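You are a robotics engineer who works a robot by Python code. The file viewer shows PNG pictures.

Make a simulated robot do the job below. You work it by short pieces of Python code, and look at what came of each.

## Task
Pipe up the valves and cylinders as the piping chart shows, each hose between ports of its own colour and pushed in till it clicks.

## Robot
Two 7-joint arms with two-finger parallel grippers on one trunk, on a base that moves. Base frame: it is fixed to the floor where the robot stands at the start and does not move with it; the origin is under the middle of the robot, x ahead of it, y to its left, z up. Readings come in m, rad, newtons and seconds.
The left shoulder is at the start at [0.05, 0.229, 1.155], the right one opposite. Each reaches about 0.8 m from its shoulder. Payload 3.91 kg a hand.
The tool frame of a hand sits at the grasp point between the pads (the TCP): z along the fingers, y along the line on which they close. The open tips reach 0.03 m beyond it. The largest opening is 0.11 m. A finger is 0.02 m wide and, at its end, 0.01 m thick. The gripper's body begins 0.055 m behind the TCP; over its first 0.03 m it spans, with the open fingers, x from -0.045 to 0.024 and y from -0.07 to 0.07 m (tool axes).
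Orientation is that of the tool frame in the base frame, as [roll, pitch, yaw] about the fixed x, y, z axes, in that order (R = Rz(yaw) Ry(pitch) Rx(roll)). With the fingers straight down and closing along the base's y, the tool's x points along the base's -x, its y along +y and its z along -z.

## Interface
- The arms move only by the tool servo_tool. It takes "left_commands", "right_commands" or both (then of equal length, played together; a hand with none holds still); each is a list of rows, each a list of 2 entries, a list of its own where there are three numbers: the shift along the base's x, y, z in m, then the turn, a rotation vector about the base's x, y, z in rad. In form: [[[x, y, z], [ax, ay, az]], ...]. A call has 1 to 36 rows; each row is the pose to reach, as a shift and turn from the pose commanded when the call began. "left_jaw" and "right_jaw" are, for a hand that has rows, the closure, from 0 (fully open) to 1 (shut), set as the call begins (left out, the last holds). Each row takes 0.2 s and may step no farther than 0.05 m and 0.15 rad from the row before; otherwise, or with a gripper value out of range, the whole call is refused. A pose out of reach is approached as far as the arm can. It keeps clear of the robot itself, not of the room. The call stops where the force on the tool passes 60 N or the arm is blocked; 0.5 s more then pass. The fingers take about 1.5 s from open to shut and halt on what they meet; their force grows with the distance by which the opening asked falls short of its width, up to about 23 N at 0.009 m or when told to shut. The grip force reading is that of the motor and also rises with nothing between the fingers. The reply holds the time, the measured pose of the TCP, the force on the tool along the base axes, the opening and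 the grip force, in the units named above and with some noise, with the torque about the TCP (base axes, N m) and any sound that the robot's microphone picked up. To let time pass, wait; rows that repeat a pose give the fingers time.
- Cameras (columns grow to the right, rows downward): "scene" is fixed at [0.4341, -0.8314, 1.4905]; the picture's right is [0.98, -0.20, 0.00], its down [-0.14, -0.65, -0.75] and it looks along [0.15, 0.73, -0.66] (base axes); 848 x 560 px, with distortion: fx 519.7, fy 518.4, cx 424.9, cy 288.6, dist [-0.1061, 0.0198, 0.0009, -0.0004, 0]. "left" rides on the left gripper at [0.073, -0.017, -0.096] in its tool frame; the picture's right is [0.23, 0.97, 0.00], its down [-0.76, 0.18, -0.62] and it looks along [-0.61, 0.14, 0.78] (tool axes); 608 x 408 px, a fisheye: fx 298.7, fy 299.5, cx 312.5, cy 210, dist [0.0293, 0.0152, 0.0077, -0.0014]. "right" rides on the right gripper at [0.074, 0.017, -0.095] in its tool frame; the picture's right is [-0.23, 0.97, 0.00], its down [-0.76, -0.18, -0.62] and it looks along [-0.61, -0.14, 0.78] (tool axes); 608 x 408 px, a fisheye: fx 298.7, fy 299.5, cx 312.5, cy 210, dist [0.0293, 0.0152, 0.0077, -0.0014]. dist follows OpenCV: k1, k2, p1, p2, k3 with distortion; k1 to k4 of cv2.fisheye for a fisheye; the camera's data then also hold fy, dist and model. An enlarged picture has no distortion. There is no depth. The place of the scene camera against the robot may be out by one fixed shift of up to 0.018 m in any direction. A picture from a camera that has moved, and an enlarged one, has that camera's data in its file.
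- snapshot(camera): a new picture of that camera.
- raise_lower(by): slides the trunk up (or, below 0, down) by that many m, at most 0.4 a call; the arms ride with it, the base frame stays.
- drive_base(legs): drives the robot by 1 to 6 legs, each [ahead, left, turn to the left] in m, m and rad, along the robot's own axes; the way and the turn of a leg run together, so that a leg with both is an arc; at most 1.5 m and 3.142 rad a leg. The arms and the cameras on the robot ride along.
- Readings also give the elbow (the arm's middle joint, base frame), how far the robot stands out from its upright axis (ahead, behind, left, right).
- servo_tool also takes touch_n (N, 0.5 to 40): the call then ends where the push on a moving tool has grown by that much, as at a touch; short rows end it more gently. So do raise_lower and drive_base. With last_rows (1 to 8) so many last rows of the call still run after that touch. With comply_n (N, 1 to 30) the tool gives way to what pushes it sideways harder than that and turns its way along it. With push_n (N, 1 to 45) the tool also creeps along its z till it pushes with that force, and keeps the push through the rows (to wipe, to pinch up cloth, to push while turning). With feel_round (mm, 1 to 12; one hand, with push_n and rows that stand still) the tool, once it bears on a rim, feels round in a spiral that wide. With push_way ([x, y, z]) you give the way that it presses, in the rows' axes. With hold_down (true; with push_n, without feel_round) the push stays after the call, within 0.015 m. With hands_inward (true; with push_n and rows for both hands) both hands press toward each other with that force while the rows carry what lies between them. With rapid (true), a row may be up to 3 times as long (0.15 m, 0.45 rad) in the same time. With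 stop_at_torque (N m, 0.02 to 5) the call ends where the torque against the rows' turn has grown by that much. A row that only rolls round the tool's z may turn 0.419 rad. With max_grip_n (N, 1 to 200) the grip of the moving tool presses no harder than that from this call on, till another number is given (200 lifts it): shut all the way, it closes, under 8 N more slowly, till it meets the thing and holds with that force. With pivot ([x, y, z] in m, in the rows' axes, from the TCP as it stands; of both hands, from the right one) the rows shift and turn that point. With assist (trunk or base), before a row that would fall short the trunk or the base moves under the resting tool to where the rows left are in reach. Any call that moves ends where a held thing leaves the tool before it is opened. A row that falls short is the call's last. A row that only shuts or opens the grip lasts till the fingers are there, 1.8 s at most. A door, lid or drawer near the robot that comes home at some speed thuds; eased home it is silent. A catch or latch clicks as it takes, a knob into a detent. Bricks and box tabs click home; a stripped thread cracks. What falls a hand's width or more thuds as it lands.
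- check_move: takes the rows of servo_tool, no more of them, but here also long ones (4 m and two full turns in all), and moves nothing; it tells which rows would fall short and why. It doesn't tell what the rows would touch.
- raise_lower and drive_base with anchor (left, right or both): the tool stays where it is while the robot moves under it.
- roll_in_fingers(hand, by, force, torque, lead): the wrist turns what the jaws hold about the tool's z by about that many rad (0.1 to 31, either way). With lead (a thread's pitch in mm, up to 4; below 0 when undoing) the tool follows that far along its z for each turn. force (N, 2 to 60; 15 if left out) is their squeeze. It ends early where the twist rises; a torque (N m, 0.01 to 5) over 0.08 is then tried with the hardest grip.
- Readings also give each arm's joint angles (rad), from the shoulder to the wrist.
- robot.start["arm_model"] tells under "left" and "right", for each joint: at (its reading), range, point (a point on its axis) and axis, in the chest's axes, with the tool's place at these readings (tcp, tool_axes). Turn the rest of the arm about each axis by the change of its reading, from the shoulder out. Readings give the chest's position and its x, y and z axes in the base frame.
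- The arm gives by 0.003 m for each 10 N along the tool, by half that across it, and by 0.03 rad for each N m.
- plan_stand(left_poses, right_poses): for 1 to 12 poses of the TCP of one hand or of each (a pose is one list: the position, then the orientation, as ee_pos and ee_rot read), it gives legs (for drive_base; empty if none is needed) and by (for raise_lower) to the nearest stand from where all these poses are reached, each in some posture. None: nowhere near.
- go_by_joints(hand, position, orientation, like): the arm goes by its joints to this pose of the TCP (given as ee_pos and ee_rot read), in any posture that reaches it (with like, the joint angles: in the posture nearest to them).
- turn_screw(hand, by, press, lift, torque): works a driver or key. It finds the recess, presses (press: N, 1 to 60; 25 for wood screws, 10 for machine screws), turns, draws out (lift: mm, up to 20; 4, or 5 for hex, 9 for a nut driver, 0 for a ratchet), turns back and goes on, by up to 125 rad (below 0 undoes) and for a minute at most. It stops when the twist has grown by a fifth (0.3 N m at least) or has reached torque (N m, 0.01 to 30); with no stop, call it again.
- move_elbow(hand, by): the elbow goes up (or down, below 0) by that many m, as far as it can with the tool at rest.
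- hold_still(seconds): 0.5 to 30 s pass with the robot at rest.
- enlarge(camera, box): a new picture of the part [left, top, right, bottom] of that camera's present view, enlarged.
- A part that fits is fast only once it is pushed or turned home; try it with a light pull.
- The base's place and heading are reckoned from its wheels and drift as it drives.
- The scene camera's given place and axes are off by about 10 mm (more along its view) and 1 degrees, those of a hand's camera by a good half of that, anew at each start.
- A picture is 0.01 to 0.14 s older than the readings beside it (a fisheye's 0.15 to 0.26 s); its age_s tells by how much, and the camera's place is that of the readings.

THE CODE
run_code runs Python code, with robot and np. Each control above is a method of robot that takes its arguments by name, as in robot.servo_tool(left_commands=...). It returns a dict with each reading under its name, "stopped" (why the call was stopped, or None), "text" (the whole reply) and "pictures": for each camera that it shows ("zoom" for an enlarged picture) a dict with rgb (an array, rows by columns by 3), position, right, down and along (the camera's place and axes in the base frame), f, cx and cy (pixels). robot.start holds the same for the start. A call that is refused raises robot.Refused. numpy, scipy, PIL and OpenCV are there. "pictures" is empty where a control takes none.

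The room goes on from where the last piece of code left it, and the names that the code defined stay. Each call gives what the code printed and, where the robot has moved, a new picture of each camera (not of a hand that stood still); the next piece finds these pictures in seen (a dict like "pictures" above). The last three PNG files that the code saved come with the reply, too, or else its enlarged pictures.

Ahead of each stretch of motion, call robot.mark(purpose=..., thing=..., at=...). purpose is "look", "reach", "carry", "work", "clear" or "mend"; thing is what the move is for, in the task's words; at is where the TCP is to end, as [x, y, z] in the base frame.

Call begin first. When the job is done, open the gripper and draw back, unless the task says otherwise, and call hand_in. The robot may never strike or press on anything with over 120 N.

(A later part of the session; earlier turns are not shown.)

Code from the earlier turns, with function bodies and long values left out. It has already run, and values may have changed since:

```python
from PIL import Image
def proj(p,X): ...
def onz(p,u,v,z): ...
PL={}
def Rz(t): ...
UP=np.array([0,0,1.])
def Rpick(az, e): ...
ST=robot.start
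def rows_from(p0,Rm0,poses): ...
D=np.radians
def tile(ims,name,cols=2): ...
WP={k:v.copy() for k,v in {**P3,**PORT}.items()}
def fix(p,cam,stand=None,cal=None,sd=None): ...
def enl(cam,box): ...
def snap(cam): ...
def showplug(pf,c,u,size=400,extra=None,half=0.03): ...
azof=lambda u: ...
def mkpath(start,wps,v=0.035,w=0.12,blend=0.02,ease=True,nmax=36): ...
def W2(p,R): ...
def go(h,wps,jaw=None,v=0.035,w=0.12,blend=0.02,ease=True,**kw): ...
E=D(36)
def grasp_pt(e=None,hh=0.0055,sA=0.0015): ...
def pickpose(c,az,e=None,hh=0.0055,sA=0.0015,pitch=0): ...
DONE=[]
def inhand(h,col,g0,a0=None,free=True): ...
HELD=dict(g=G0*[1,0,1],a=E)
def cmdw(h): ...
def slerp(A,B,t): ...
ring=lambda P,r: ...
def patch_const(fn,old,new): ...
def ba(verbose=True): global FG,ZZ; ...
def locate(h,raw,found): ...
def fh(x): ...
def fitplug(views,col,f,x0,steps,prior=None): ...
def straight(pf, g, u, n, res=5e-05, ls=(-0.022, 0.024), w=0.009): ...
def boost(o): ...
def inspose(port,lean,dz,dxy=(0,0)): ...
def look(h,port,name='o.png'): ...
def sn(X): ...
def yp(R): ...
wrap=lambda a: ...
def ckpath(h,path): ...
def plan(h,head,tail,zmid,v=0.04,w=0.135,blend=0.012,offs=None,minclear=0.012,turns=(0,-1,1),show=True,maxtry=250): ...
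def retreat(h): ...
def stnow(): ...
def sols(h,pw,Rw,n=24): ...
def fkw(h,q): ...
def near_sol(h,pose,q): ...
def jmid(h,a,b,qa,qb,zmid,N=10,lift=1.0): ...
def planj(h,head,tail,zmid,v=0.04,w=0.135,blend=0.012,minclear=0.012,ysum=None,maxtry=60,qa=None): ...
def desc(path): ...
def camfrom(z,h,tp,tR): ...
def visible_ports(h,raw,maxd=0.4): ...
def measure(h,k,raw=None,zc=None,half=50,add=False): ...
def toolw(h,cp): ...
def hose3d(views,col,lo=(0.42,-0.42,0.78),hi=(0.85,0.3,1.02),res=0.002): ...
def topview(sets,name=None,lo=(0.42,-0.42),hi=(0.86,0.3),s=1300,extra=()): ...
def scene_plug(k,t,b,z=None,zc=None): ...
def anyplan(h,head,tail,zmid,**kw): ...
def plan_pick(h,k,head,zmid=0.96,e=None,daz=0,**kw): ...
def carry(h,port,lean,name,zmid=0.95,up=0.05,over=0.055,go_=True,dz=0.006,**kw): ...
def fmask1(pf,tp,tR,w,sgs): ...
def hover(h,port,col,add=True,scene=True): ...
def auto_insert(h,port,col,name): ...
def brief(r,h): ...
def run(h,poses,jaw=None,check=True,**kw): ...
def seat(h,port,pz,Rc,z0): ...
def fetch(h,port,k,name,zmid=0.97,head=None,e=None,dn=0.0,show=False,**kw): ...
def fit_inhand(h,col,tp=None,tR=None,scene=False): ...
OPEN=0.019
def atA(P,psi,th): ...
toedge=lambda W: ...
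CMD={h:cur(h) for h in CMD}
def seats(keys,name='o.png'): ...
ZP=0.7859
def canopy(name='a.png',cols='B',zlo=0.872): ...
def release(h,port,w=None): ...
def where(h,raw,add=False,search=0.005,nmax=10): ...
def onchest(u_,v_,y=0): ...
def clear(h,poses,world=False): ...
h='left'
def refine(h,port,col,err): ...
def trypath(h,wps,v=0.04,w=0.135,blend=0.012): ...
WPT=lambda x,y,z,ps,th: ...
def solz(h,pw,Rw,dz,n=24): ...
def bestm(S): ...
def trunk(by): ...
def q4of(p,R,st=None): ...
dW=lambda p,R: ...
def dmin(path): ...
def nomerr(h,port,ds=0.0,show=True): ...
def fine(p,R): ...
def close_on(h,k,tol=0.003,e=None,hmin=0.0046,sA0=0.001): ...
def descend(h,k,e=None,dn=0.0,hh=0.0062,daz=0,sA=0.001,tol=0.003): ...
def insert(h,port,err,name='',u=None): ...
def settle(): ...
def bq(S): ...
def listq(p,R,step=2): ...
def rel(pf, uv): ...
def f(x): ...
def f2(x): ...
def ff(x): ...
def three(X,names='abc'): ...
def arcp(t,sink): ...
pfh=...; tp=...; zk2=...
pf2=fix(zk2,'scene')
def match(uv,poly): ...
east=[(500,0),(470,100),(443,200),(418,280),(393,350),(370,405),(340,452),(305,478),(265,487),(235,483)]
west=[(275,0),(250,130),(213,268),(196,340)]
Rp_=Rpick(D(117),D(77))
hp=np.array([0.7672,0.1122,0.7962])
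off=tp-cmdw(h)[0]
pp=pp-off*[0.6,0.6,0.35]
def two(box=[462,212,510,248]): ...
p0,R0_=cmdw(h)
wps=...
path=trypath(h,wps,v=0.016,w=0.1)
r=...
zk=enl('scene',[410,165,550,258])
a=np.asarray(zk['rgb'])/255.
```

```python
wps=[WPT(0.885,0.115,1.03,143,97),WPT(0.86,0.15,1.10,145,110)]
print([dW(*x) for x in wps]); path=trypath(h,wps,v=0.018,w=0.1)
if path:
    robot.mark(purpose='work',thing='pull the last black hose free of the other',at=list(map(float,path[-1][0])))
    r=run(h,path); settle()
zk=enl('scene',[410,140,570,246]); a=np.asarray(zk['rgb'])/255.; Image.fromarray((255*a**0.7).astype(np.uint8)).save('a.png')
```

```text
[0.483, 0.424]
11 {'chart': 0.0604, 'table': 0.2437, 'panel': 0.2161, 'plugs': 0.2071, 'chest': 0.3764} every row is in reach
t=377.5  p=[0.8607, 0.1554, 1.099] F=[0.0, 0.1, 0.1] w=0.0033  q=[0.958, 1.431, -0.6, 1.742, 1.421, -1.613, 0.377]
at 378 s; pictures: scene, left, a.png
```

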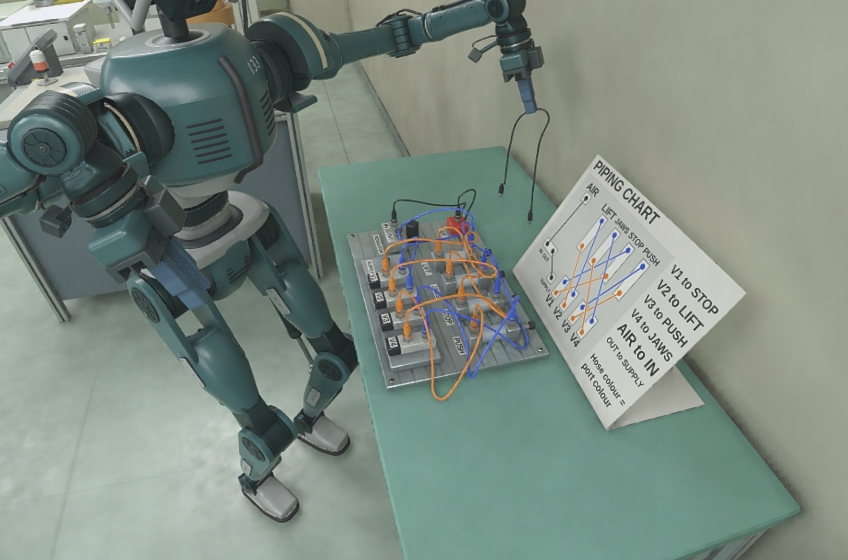

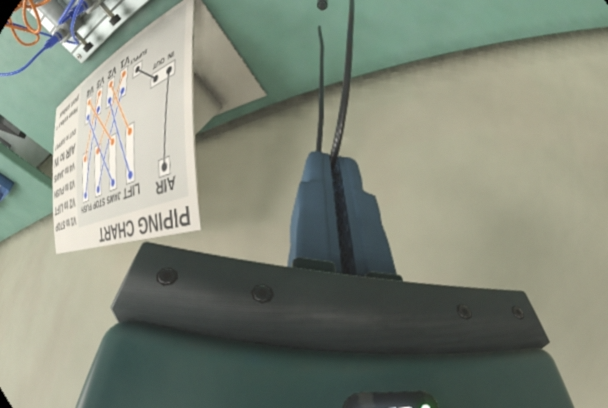

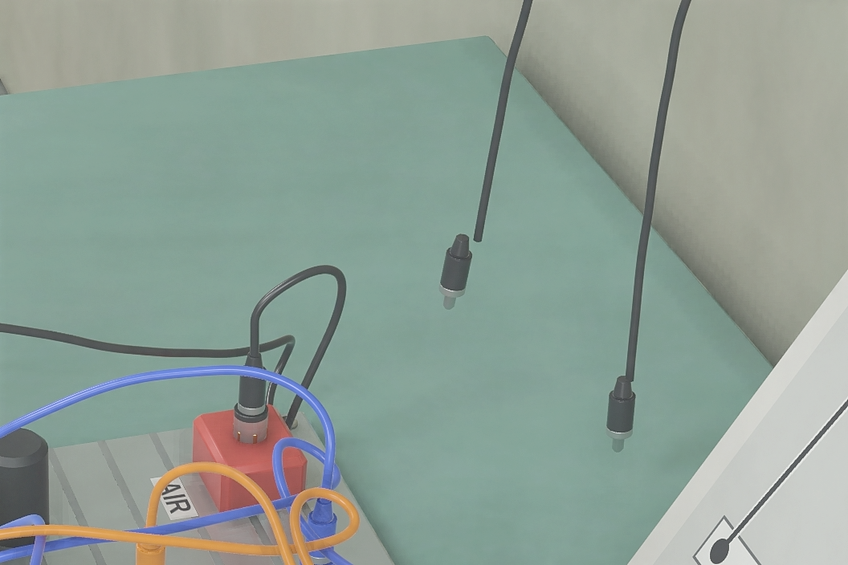

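```python
HELD.update(g=grasp_pt(E),a=E)
def chain(wps):
    t=robot.check_move(left_commands=rows_from(*CMD[h],[W2(*x) for x in wps]))['text']; return t[:170]
lay=[WPT(0.79,0.33,1.09,145,100),WPT(0.745,0.44,1.05,145,92),WPT(0.68,0.35,0.93,145,90),WPT(0.62,0.265,0.82,145,90)]
print([dW(*x) for x in lay],chain(lay))
p1,R1=pickpose(np.array([0.74,0.43,ZP]),D(57)); pk=[WPT(0.64,0.29,0.88,125,75),WPT(0.70,0.37,0.87,80,45),(p1,R1)]; print(dW(p1,R1),chain(lay+pk))
for L in (-25,-10,5,20,35):
    pi_,Ri=inspose('OUT',L,0.0); c1=[WPT(0.71,0.38,0.90,52,45),WPT(0.65,0.25,0.97,(52+L)/2,80),WPT(0.60,0.13,0.96,L,115),(pi_+0.05*UP,Ri),(pi_-0.012*UP,Ri)]
    print('OUT',L,chain(lay+pk+c1))
for L in (0,15,30,45):
    pi_,Ri=inspose('SUP',L,0.0); c1=[WPT(0.71,0.38,0.90,52,45),WPT(0.65,0.25,0.98,(52+L)/2,75),WPT(0.57,0.09,0.98,L,110),(pi_+0.07*UP,Ri),(pi_-0.012*UP,Ri)]
    print('SUP',L,chain(lay+pk+c1))
for L in (188,193,198,205):
    pi_,Ri=inspose('SUP',L,0.0); c1=[WPT(0.72,0.36,0.92,80,45),WPT(0.68,0.22,0.98,150,55),WPT(0.60,0.12,0.99,200,72),WPT(0.55,0.05,0.975,L+5,100),(pi_+[0.008,0.003,0.06],Ri),(pi_-0.012*UP,Ri)]
    print('SUP',L,min(dW(*x) for x in c1),clear(h,c1,True)['chest'],chain(lay+pk+c1))
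Image.new('RGB',(8,8)).save('o.png')
```

```text
[0.399, 0.412, 0.319, 0.29] every row is in reach
0.375 every row is in reach
OUT -25 every row is in reach
OUT -10 every row is in reach
OUT 5 every row is in reach
OUT 20 every row is in reach
OUT 35 every row is in reach
SUP 0 left hand would fall short: row 9, 10 (row 9: joint 4 at its end (1 is at the shoulder); short by 0.065 m and 0.297 rad; another posture of the arm reaches the last pose;
SUP 15 left hand would fall short: row 9, 10 (row 9: joint 4 at its end (1 is at the shoulder); short by 0.056 m and 0.227 rad; another posture of the arm reaches the last pose;
SUP 30 left hand would fall short: row 9, 10 (row 9: joint 4 at its end (1 is at the shoulder); short by 0.045 m and 0.157 rad; another posture of the arm reaches the last pose;
SUP 45 left hand would fall short: row 9, 10 (row 9: joint 4 at its end (1 is at the shoulder); short by 0.012 m and 0.035 rad; another posture of the arm reaches the last pose;
SUP 188 0.222 0.013 left hand would fall short: row 11, 12, 13 (row 11: joint 4 at its end (1 is at the shoulder); short by 0.022 m and 0.122 rad; another posture of the arm reaches the last
SUP 193 0.225 0.0237 left hand would fall short: row 12 (row 12: joint 4 at its end (1 is at the shoulder); short by 0.07 m and 0.471 rad; another posture of the arm reaches the last pose; wi
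SUP 198 0.228 0.0272 left hand would fall short: row 12, 13 (row 12: joint 6, 7 at its end (1 is at the shoulder); short by 0.012 m and 0.087 rad; another posture of the arm reaches the last 
SUP 205 0.232 0.0345 left hand would fall short: row 12, 13 (row 12: joint 6, 7 at its end (1 is at the shoulder); short by 0.026 m and 0.175 rad; the last pose is in reach with the trunk mov
at 382 s; pictures: scene, o.png
```

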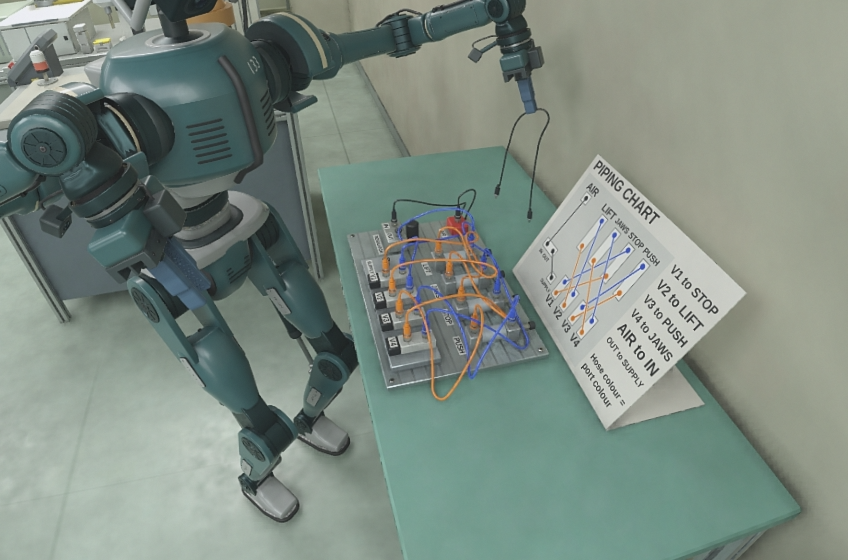

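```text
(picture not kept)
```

```python
wps=[WPT(0.85,0.30,1.105,145,108),WPT(0.80,0.44,1.10,145,103),WPT(0.772,0.452,1.065,145,98),WPT(0.735,0.405,1.01,145,94),WPT(0.675,0.33,0.925,145,91),WPT(0.635,0.278,0.85,145,90),WPT(0.622,0.26,0.8135,145,90)]
print([dW(*x) for x in wps]); path=trypath(h,wps,v=0.02,w=0.1,blend=0.015)
if path:
    robot.mark(purpose='carry',thing='lay the freed black hose on the bench',at=list(map(float,path[-1][0])))
    r=run(h,path); settle()
zk=enl('scene',[385,145,505,225]); a=np.asarray(zk['rgb'])/255.; Image.fromarray((255*a**0.7).astype(np.uint8)).save('a.png')
```

```text
[0.433, 0.452, 0.435, 0.379, 0.306, 0.287, 0.295]
37 {'chart': 0.2231, 'table': 0.0876, 'panel': 0.0487, 'plugs': 0.0536, 'chest': 0.26} every row is in reach
t=389.7  p=[0.7622, 0.4458, 1.0521] F=[-0.1, -0.3, -1.6] w=0.0033  q=[1.044, 2.253, -1.262, 1.749, 1.923, -1.288, -0.356]
t=393.8  p=[0.6204, 0.2629, 0.8118] F=[-0.6, 0.4, 0.2] w=0.0033  q=[0.815, 1.747, -1.717, 2.265, 0.993, -0.831, 0.871]
at 394 s; pictures: scene, left, a.png
```

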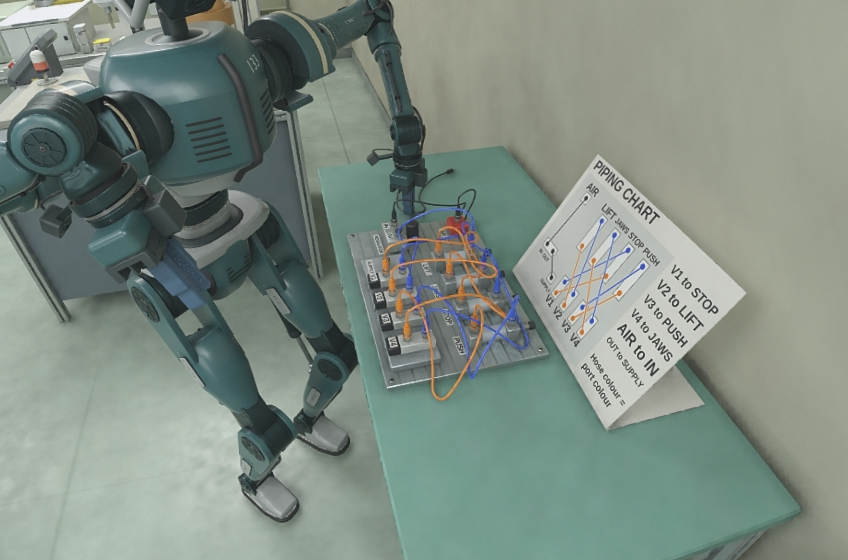

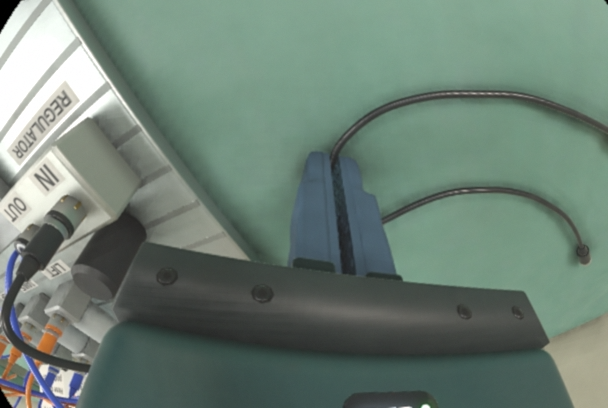

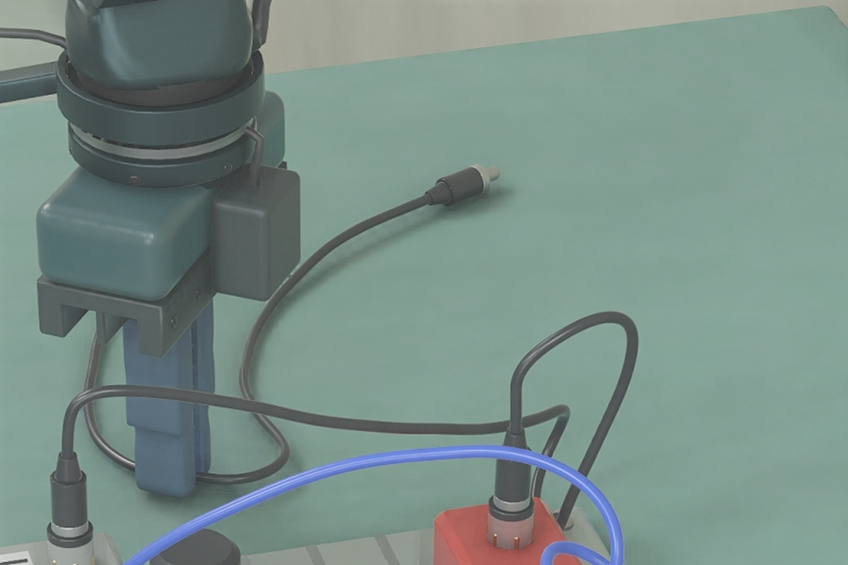

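```python
p0,R0_=cmdw(h)
wps=[(p0+0.03*UP,R0_),WPT(0.65,0.295,0.875,125,78),WPT(0.70,0.345,0.885,90,58)]
print([dW(*x) for x in wps]); path=trypath(h,wps,v=0.03,w=0.13)
if path:
    robot.mark(purpose='clear',thing='black hose on the bench',at=list(map(float,path[-1][0])))
    pc,Rc=CMD[h]; run(h,[(pc,Rc)]*2,jaw=OPEN,check=False)
    robot.mark(purpose='reach',thing='black hose for OUT and SUPPLY',at=[0.76,0.44,0.81])
    r=run(h,path); settle()
zk=enl('scene',[385,145,505,225]); a=np.asarray(zk['rgb'])/255.; Image.fromarray((255*a**0.7).astype(np.uint8)).save('a.png')
```

```text
[0.279, 0.31, 0.339]
12 {'chart': 0.2907, 'table': 0.0969, 'panel': 0.057, 'plugs': 0.0543, 'chest': 0.26} every row is in reach
t=395.0  p=[0.6207, 0.2629, 0.8121] F=[0.0, 0.3, -0.2] w=0.019  
t=397.7  p=[0.6983, 0.3491, 0.8849] F=[0.1, -0.6, -0.4] w=0.019  q=[0.782, 1.742, -1.396, 2.103, 1.154, -1.513, -0.323]
at 398 s; pictures: scene, left, a.png
```

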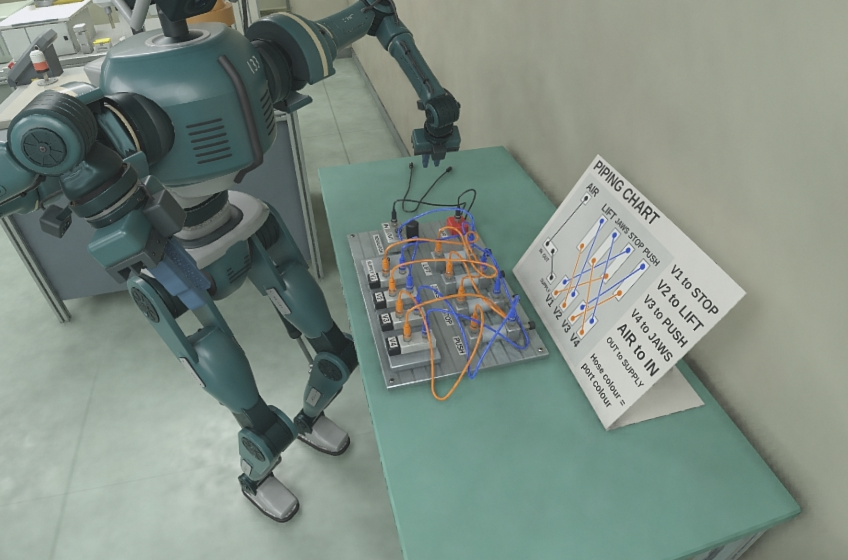

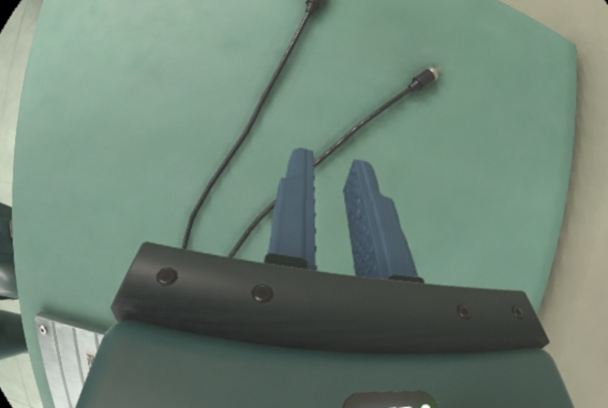

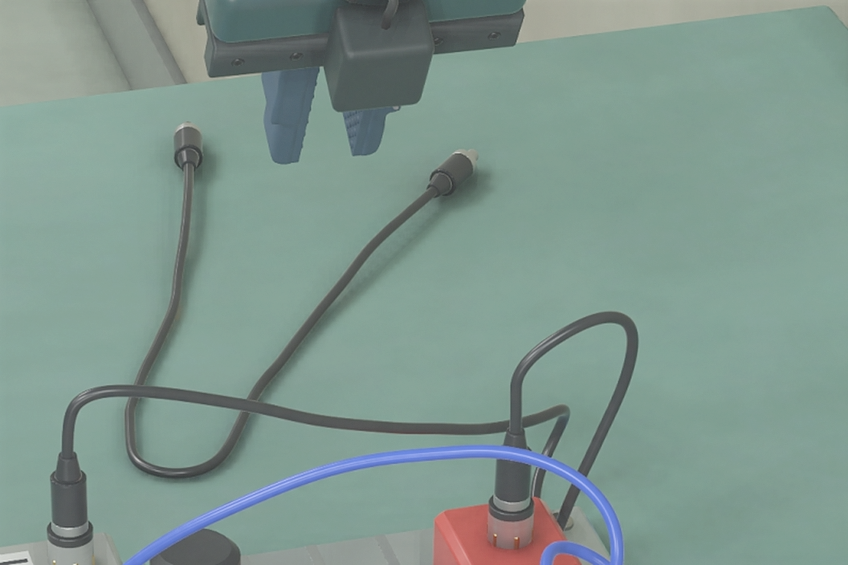

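```python
scene_plug('Ka1',(478,152),(433,191),zk); scene_plug('Ka2',(188,121),(190,167),zk)
pf=fix(zk,'scene'); tile([showplug(pf,*PL[kk],250,half=0.035) for kk in('Ka1','Ka2')],'o.png',2)
HELD.update(g=grasp_pt(E),a=E)
def full(wps,v=0.05,w=0.2):
    path=mkpath(CMD[h],[W2(*x) for x in wps],v=v,w=w,blend=0.01); return len(path),dmin(path),{k:round(v*1e3) for k,v in clear(h,path[8:]).items() if v<0.04},ckpath(h,path)[:150]
for kk in ('Ka1','Ka2'):
    c,u=PL[kk]; p1,R1=pickpose(c,azof(u)); pk=[(p1+0.04*UP,R1),(p1,R1),(p1+0.03*UP,R1)]
    for L in (203,210,218,226):
        pi_,Ri=inspose('SUP',L,0.0)
        c1=[WPT(0.775,0.36,0.90,30,50),WPT(0.755,0.25,0.97,-15,68),WPT(0.68,0.13,0.995,-70,88),WPT(0.585,0.05,0.98,-118,108),(pi_+[0.012,0.004,0.075],Rpick(D(L+3),D(121))),(pi_+0.04*UP,Ri),(pi_-0.02*UP,Ri)]
        print(kk,L,full(pk+c1))
```

```text
Ka1 [0.7765 0.4543 0.7859] 50.2 122
Ka2 [0.6754 0.4991 0.7859] 79.8 58
Ka1 203 (28, (0.261, 24), {'plugs': 16, 'chest': 32}, 'left hand would fall short: row 20, 21, 22, 23, 24, 25, 26, 27, 28 (row 20: joint 2, 7 at its end (1 is at the shoulder); short by 0.001 m and 0.122 r')
Ka1 210 (28, (0.271, 23), {'plugs': 14, 'chest': 39}, 'left hand would fall short: row 20, 21, 22, 23, 24, 25, 26, 27, 28 (row 20: joint 2, 7 at its end (1 is at the shoulder); short by 0.002 m and 0.105 r')
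Ka1 218 (27, (0.278, 20), {'plugs': 8}, 'left hand would fall short: row 20, 21, 22, 23, 24, 25, 26, 27 (row 20: joint 2, 7 at its end (1 is at the shoulder); short by 0.003 m and 0.105 rad; ')
Ka1 226 (27, (0.278, 20), {'panel': 39, 'plugs': 6}, 'left hand would fall short: row 20, 21, 22, 23, 24, 25, 26, 27 (row 20: joint 2, 7 at its end (1 is at the shoulder); short by 0.002 m and 0.105 rad; ')
Ka2 203 (30, (0.261, 26), {'plugs': 16, 'chest': 33}, 'left hand would fall short: row 22, 23, 24, 25, 26, 27, 28, 29, 30 (row 22: joint 2, 7 at its end (1 is at the shoulder); short by 0.002 m and 0.122 r')
Ka2 210 (29, (0.271, 24), {'plugs': 14, 'chest': 39}, 'left hand would fall short: row 21, 22, 23, 24, 25, 26, 27, 28, 29 (row 21: joint 2, 7 at its end (1 is at the shoulder); short by 0.002 m and 0.105 r')
Ka2 218 (29, (0.278, 22), {'plugs': 8}, 'left hand would fall short: row 22, 23, 24, 25, 26, 27, 28, 29 (row 22: joint 2, 7 at its end (1 is at the shoulder); short by 0.002 m and 0.122 rad; ')
Ka2 226 (28, (0.278, 21), {'panel': 39, 'plugs': 6}, 'left hand would fall short: row 21, 22, 23, 24, 25, 26, 27, 28 (row 21: joint 2, 7 at its end (1 is at the shoulder); short by 0.001 m and 0.105 rad; ')
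at 398 s; pictures: scene, o.png
```

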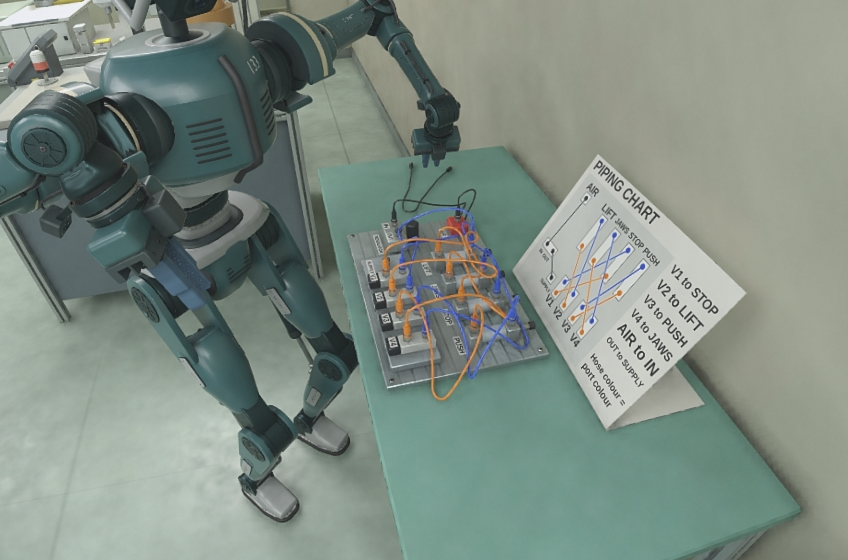

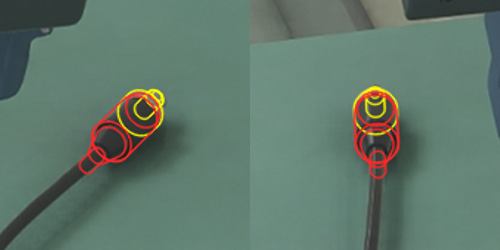

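```python
kk='Ka1'; c,u=PL[kk]; p1,R1=pickpose(c,azof(u)); pk=[(p1+0.04*UP,R1),(p1,R1),(p1+0.03*UP,R1)]
L=208; pi_,Ri=inspose('SUP',L,0.0); end=[(pi_+[0.012,0.004,0.075],Rpick(D(L+3),D(121))),(pi_+0.04*UP,Ri),(pi_-0.02*UP,Ri)]
V=dict(n1=[WPT(0.78,0.33,0.91,45,45),WPT(0.77,0.18,0.98,20,60),WPT(0.70,0.07,0.99,-40,80),WPT(0.60,0.03,0.98,-110,105)],
       n2=[WPT(0.80,0.33,0.91,50,45),WPT(0.80,0.17,0.97,45,65),WPT(0.72,0.03,0.99,0,90),WPT(0.62,0.0,0.98,-80,110)],
       n3=[WPT(0.78,0.33,0.91,40,55),WPT(0.74,0.18,0.98,10,90),WPT(0.66,0.08,0.99,-45,115),WPT(0.585,0.04,0.98,-110,122)])
for nm_,c1 in V.items(): print(nm_,full(pk+c1+end))
for L in (184,188,192,196):
    pi_,Ri=inspose('SUP',L,0.0)
    c1=[WPT(0.76,0.35,0.91,85,45),WPT(0.70,0.23,0.975,145,55),WPT(0.63,0.12,0.985,190,70),WPT(0.575,0.04,0.97,L+8,95),(pi_+[0.022,-0.004,0.065],Rpick(D(L+3),D(114))),(pi_+[0.003,0,0.03],Rpick(D(L),D(123))),(pi_+0.01*UP,Ri),(pi_-0.02*UP,Ri)]
    print('pos',L,full(pk+c1))
for L in (15,25,35,45):
    pi_,Ri=inspose('SUP',L,0.0)
    c1=[WPT(0.76,0.35,0.91,50,48),WPT(0.72,0.23,0.97,45,75),WPT(0.62,0.11,0.98,L+5,108),(pi_+[0.008,0.004,0.085],Ri),(pi_+0.04*UP,Ri),(pi_-0.02*UP,Ri)]
    print('back',L,full(pk+c1))
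Image.new('RGB',(8,8)).save('o.png')
```

```text
n1 (31, (0.271, 27), {'plugs': 14, 'chest': 36}, 'left hand would fall short: row 23, 24, 25, 26, 27, 28, 29, 30, 31 (row 23: joint 3, 7 at its end (1 is at the shoulder); short by 0.002 m and 0.297 r')
n2 (33, (0.272, 29), {'plugs': 14, 'chest': 36}, 'left hand would fall short: row 25, 26, 27, 28, 29, 30, 31, 32, 33 (row 25: joint 3, 7 at its end (1 is at the shoulder); short by 0.003 m and 0.314 r')
n3 (30, (0.272, 26), {'plugs': 14, 'chest': 36}, 'left hand would fall short: row 22, 23, 24, 25, 26, 27, 28, 29, 30 (row 22: joint 3, 7 at its end (1 is at the shoulder); short by 0.002 m and 0.349 r')
pos 184 (26, (0.234, 22), {'plugs': 27, 'chest': 12}, 'every row is in reach')
pos 188 (26, (0.24, 22), {'plugs': 25, 'chest': 19}, 'every row is in reach')
pos 192 (26, (0.244, 21), {'plugs': 21, 'chest': 26}, 'every row is in reach')
pos 196 (26, (0.247, 21), {'plugs': 18, 'chest': 34}, 'every row is in reach')
back 15 (20, (0.289, 12), {'panel': 27, 'plugs': 18}, 'every row is in reach')
back 25 (20, (0.288, 12), {'panel': 23, 'plugs': 10}, 'every row is in reach')
back 35 (20, (0.282, 14), {'panel': 17, 'plugs': 9}, 'every row is in reach')
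back 45 (20, (0.268, 15), {'panel': 17, 'plugs': 21}, 'every row is in reach')
at 398 s; pictures: scene, o.png
```

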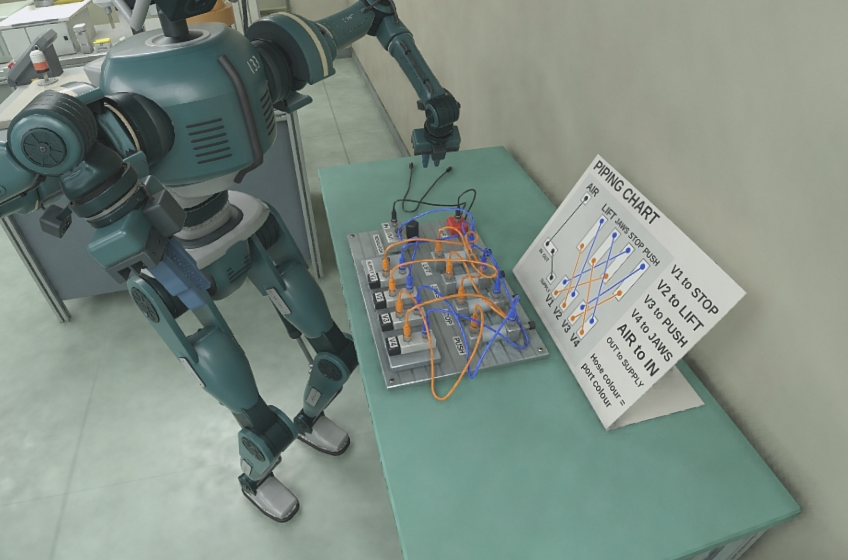

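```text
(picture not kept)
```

```python
k='Ka1'; c,u=PL[k]; p,R=pickpose(c,azof(u),sA=0.001); pre=p+0.03*UP
wps=[(pre+[-0.012,-0.018,0.025],Rpick(azof(u)+D(8),D(40))),(pre,R)]
path=trypath(h,wps,v=0.03,w=0.125)
robot.mark(purpose='reach',thing='black hose for OUT and SUPPLY',at=list(map(float,W2(p,R)[0])))
r=run(h,path+[path[-1]],jaw=0.024); settle()
raw=snap(h); im,off=measure(h,k,raw); im.save('o.png')
```

```text
9 {'chart': 0.2915, 'table': 0.0518, 'panel': 0.1417, 'plugs': 0.1343, 'chest': 0.3086} every row is in reach
t=400.6  p=[0.762, 0.4443, 0.8362] F=[-0.3, -0.3, -0.9] w=0.024  
Ka1 at [0.777  0.4538 0.7859] az 48.9 moved [ 0.5 -0.5  0. ] score 127 tool-cmd [-1.2 -2.2  0.4] in tool [-28.8   0.4  46.1]
at 401 s; pictures: scene, left, o.png
```

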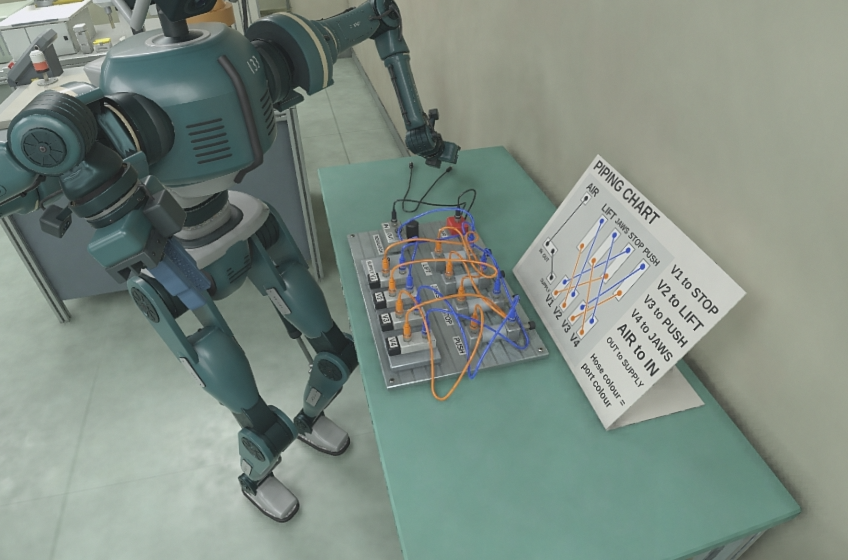

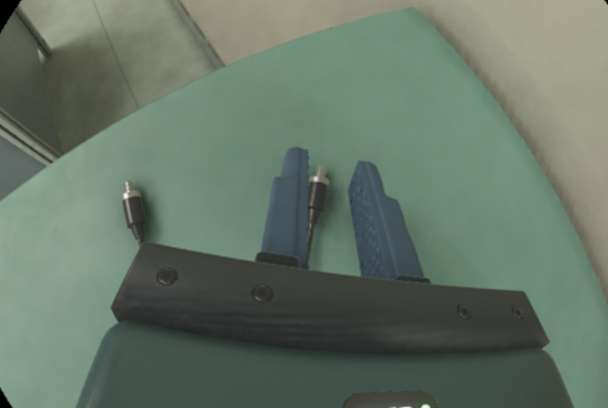

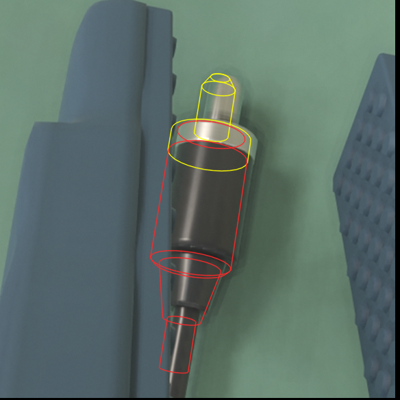

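```python
ok=descend(h,k,hh=0.0063,dn=-0.0005); print(ok,HELD)
zs=enl('scene',[365,195,455,275]); zr=enl('right',[500,70,600,170]); Image.fromarray(zs['rgb']).save('a.png'); Image.fromarray(zr['rgb']).save('b.png')
```

```text
Ka1 at [0.777  0.4537 0.7859] az 48.9 moved [-0.  -0.1  0. ] score 122 tool-cmd [-1.2 -2.2  0.4] in tool [-28.9   0.4  46. ]
t=402.8  p=[0.7643, 0.4451, 0.8046] F=[0.3, -0.1, 2.7] w=0.0191  
Ka1 at [0.7758 0.4538 0.7859] az 50.0 moved [-1.2  0.1  0. ] score 82 tool-cmd [ 0.3 -1.9  0.7] in tool [-6.1 -2.4 25.3]
 h 5.8 sA 1.8 y -2.4 yaw -0.7
t=403.4  p=[0.7639, 0.445, 0.8045] F=[-1.5, -1.4, 3.6] w=0.0103  
 in hand: ds,dh,dy mm [ 1.  -0.1 -1.1] pitch,yaw deg [0.3 0.4] score 58
True {'g': array([-0.0061, -0.    ,  0.0253]), 'a': 0.6310297610353286}
at 403 s; pictures: scene, left, o.png, a.png, b.png
```

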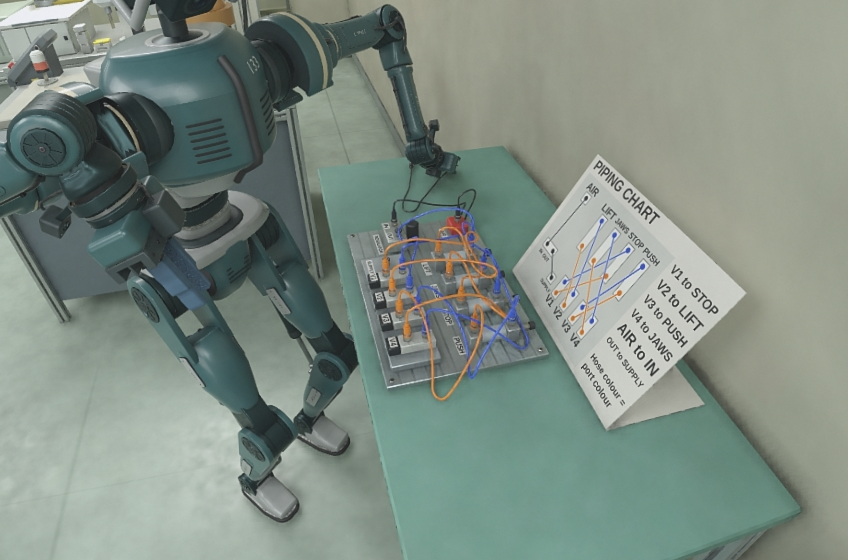

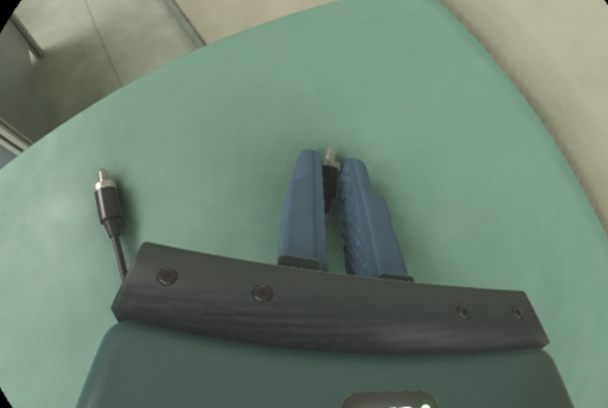

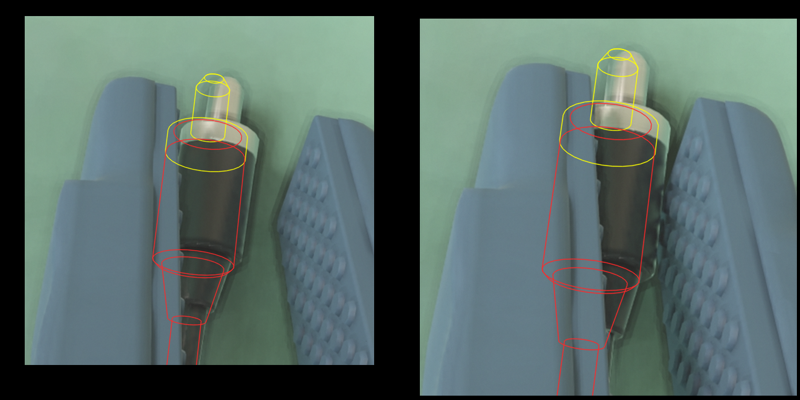

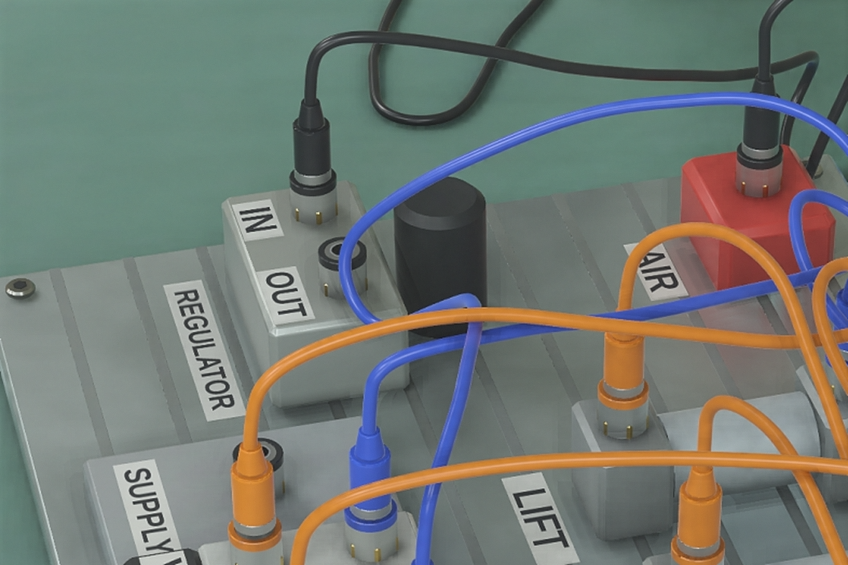

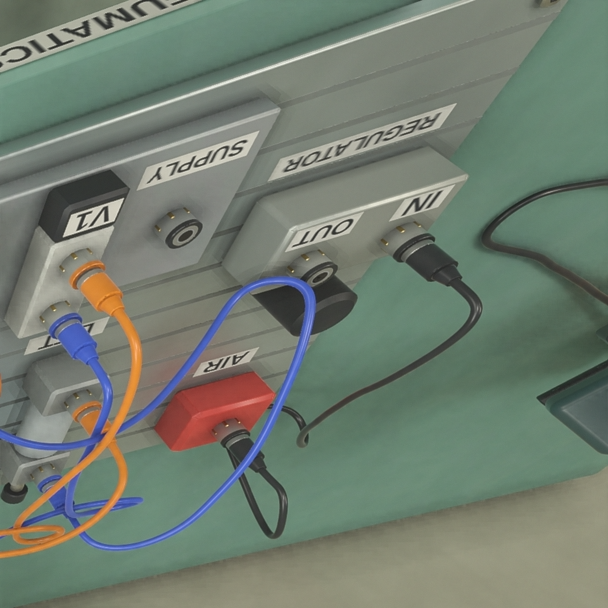

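```python
port='SUP'; L=194; p0,R0_=cmdw(h); pi_,Ri=inspose(port,L,0.0075)
wps=[(p0+0.025*UP,R0_),WPT(0.755,0.36,0.91,85,45),WPT(0.70,0.24,0.975,145,55),WPT(0.628,0.125,0.985,190,70),WPT(0.572,0.045,0.97,L+8,95),(pi_+[0.02,-0.003,0.06],Rpick(D(L+3),D(114))),(pi_+[0.003,0,0.026],Rpick(D(L),D(123))),(pi_+0.008*UP,Ri),(pi_,Ri)]
print([dW(*x) for x in wps]); okp=trypath(h,wps+[(pi_-0.026*UP,Ri)],v=0.03,w=0.125,blend=0.01)
path=trypath(h,wps,v=0.028,w=0.125,blend=0.01)
if path and okp:
    robot.mark(purpose='carry',thing='black hose to SUPPLY',at=list(map(float,path[-1][0])))
    r=run(h,path)
    if not r['stopped']: settle(); err=hover(h,port,'K',scene=False)
```

```text
[0.38, 0.378, 0.402, 0.311, 0.248, 0.249, 0.263, 0.278, 0.282]
33 {'chart': 0.2151, 'table': 0.0307, 'panel': 0.0427, 'plugs': 0.0206, 'chest': 0.0296} every row is in reach
32 {'chart': 0.215, 'table': 0.0302, 'panel': 0.0686, 'plugs': 0.0414, 'chest': 0.0278} every row is in reach
t=410.2  p=[0.5091, 0.0269, 0.8639] F=[0.5, 0.2, 0.1] w=0.0102  q=[1.244, 0.398, -2.021, 2.307, 0.871, -2.009, 3.018]
 locate 1 shift [ 0.053  -0.8223 -0.5273 -0.1054  0.0219 -0.0439] cost 0.3
 in hand: ds,dh,dy mm [ 1.4 -0.   0.1] pitch,yaw deg [0.4 0.3] score 97
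 tip-port mm [-0.6 -4.   4.4] axis [-0.005 -0.007 -1.   ] port seen True tool-cmd [-0.5 -3.6 -1.7]
at 411 s; pictures: scene, left, h.png
```

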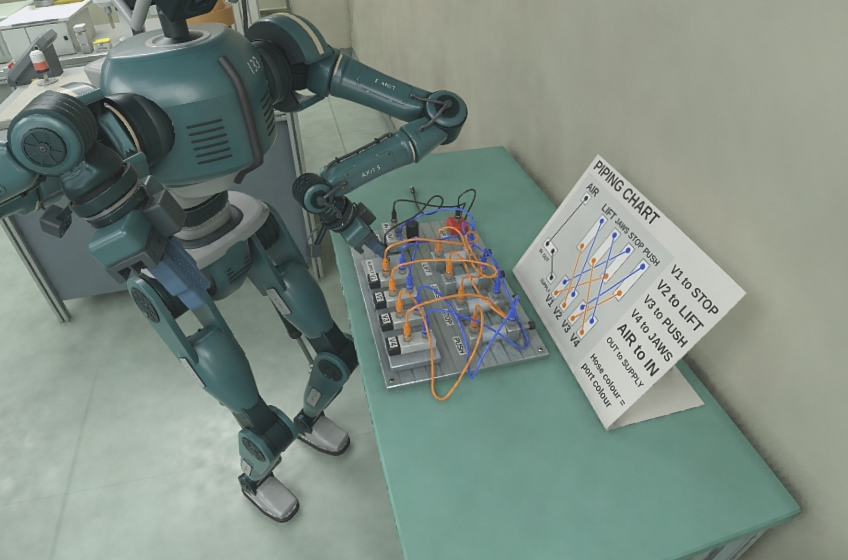

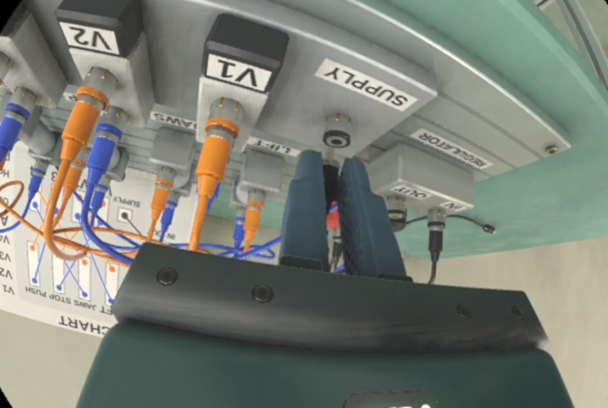

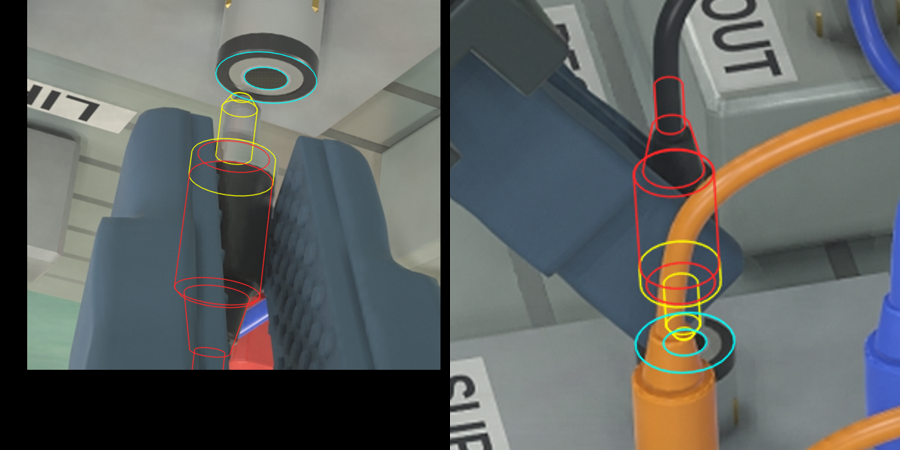

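```python
p0,R0_=cmdw(h); tp,tR=TP; tip=WP[port]+err; Q=Rz(D(-4)); off=tp-p0
pn=WP[port]+0.0042*UP+Q@(tp-tip)-off*[0.5,0.5,0.7]; Rn=Q@R0_
print(clear(h,[(pn,Rn),(pn-0.022*UP,Rn)],True))
robot.mark(purpose='work',thing='black hose into SUPPLY',at=list(map(float,W2(pn-0.015*UP,Rn)[0])))
r=run(h,[W2(0.5*(p0+pn),Rz(D(-2))@R0_),W2(pn,Rn)]); settle(); print(ST['left_joint angles'])
err=hover(h,port,'K',scene=False)
```

```text
{'chart': 0.3136, 'table': 0.0836, 'panel': 0.0464, 'plugs': 0.0259, 'chest': 0.0237}
t=411.4  p=[0.5097, 0.0306, 0.8634] F=[0.4, 0.6, 0.6] w=0.0102  
[1.258, 0.408, -2.054, 2.34, 0.827, -1.995, 2.981]
 locate 1 shift [-0.0727 -0.4809 -0.4266 -0.0614  0.0309 -0.024 ] cost 0.1
 in hand: ds,dh,dy mm [ 1.4 -0.   0. ] pitch,yaw deg [0.3 0.3] score 95
 tip-port mm [ 0.5 -1.2  4. ] axis [-0.003 -0.007 -1.   ] port seen True tool-cmd [ 0.2 -3.1 -1.4]
at 412 s; pictures: scene, left, h.png
```

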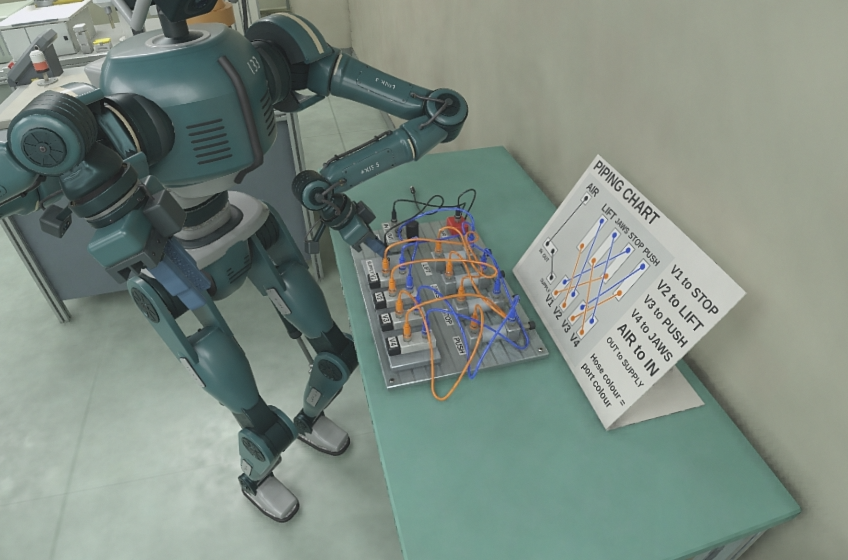

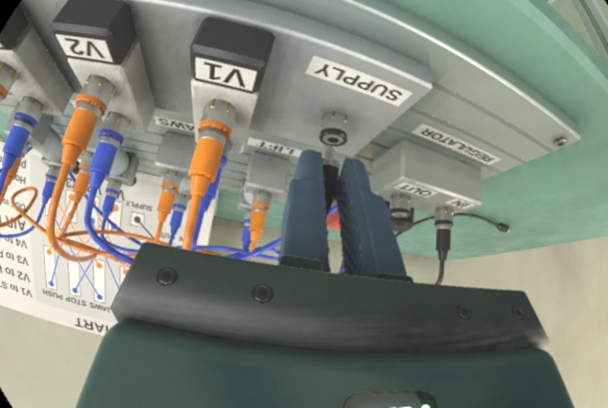

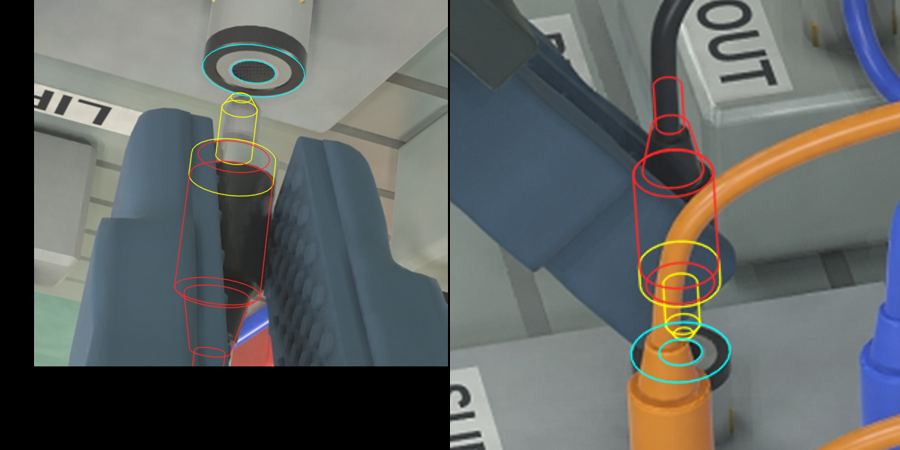

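```python
off=TP[0]-cmdw(h)[0]
ok=insert(h,'SUP',err+[0,0.0004,0]+off*[0.5,0.5,0],'black hose'); print(ok,DONE)
settle(); zk=enl('scene',[375,175,495,255]); a=np.asarray(zk['rgb'])/255.; Image.fromarray((255*a**0.7).astype(np.uint8)).save('a.png')
zl=enl('left',[380,170,530,290]); a=np.asarray(zl['rgb'])/255.; Image.fromarray((255*a**0.7).astype(np.uint8)).save('b.png')
```

```text
t=412.9  p=[0.5096, 0.0325, 0.8561] F=[-0.4, -1.8, 3.5] w=0.0103  
 depth 3.0
t=414.4  p=[0.5079, 0.0319, 0.8486] F=[3.1, 1.9, 21.6] w=0.0102 heard: snap 
 depth 10.5 snap
t=415.2  p=[0.5085, 0.0317, 0.8506] F=[0.4, -1.3, -8.4] w=0.0102  
 pull -8.4 rose 2.0
True ['V4b', 'JAWSb', 'PUSHb', 'V3b', 'PUSHo', 'V3o', 'STOPb', 'V1b', 'LIFTb', 'V2b', 'V1o', 'STOPo', 'JAWSo', 'V4o', 'LIFTo', 'V2o', 'AIR', 'IN', 'SUP']
at 416 s; pictures: scene, left, o.png, a.png, b.png
```

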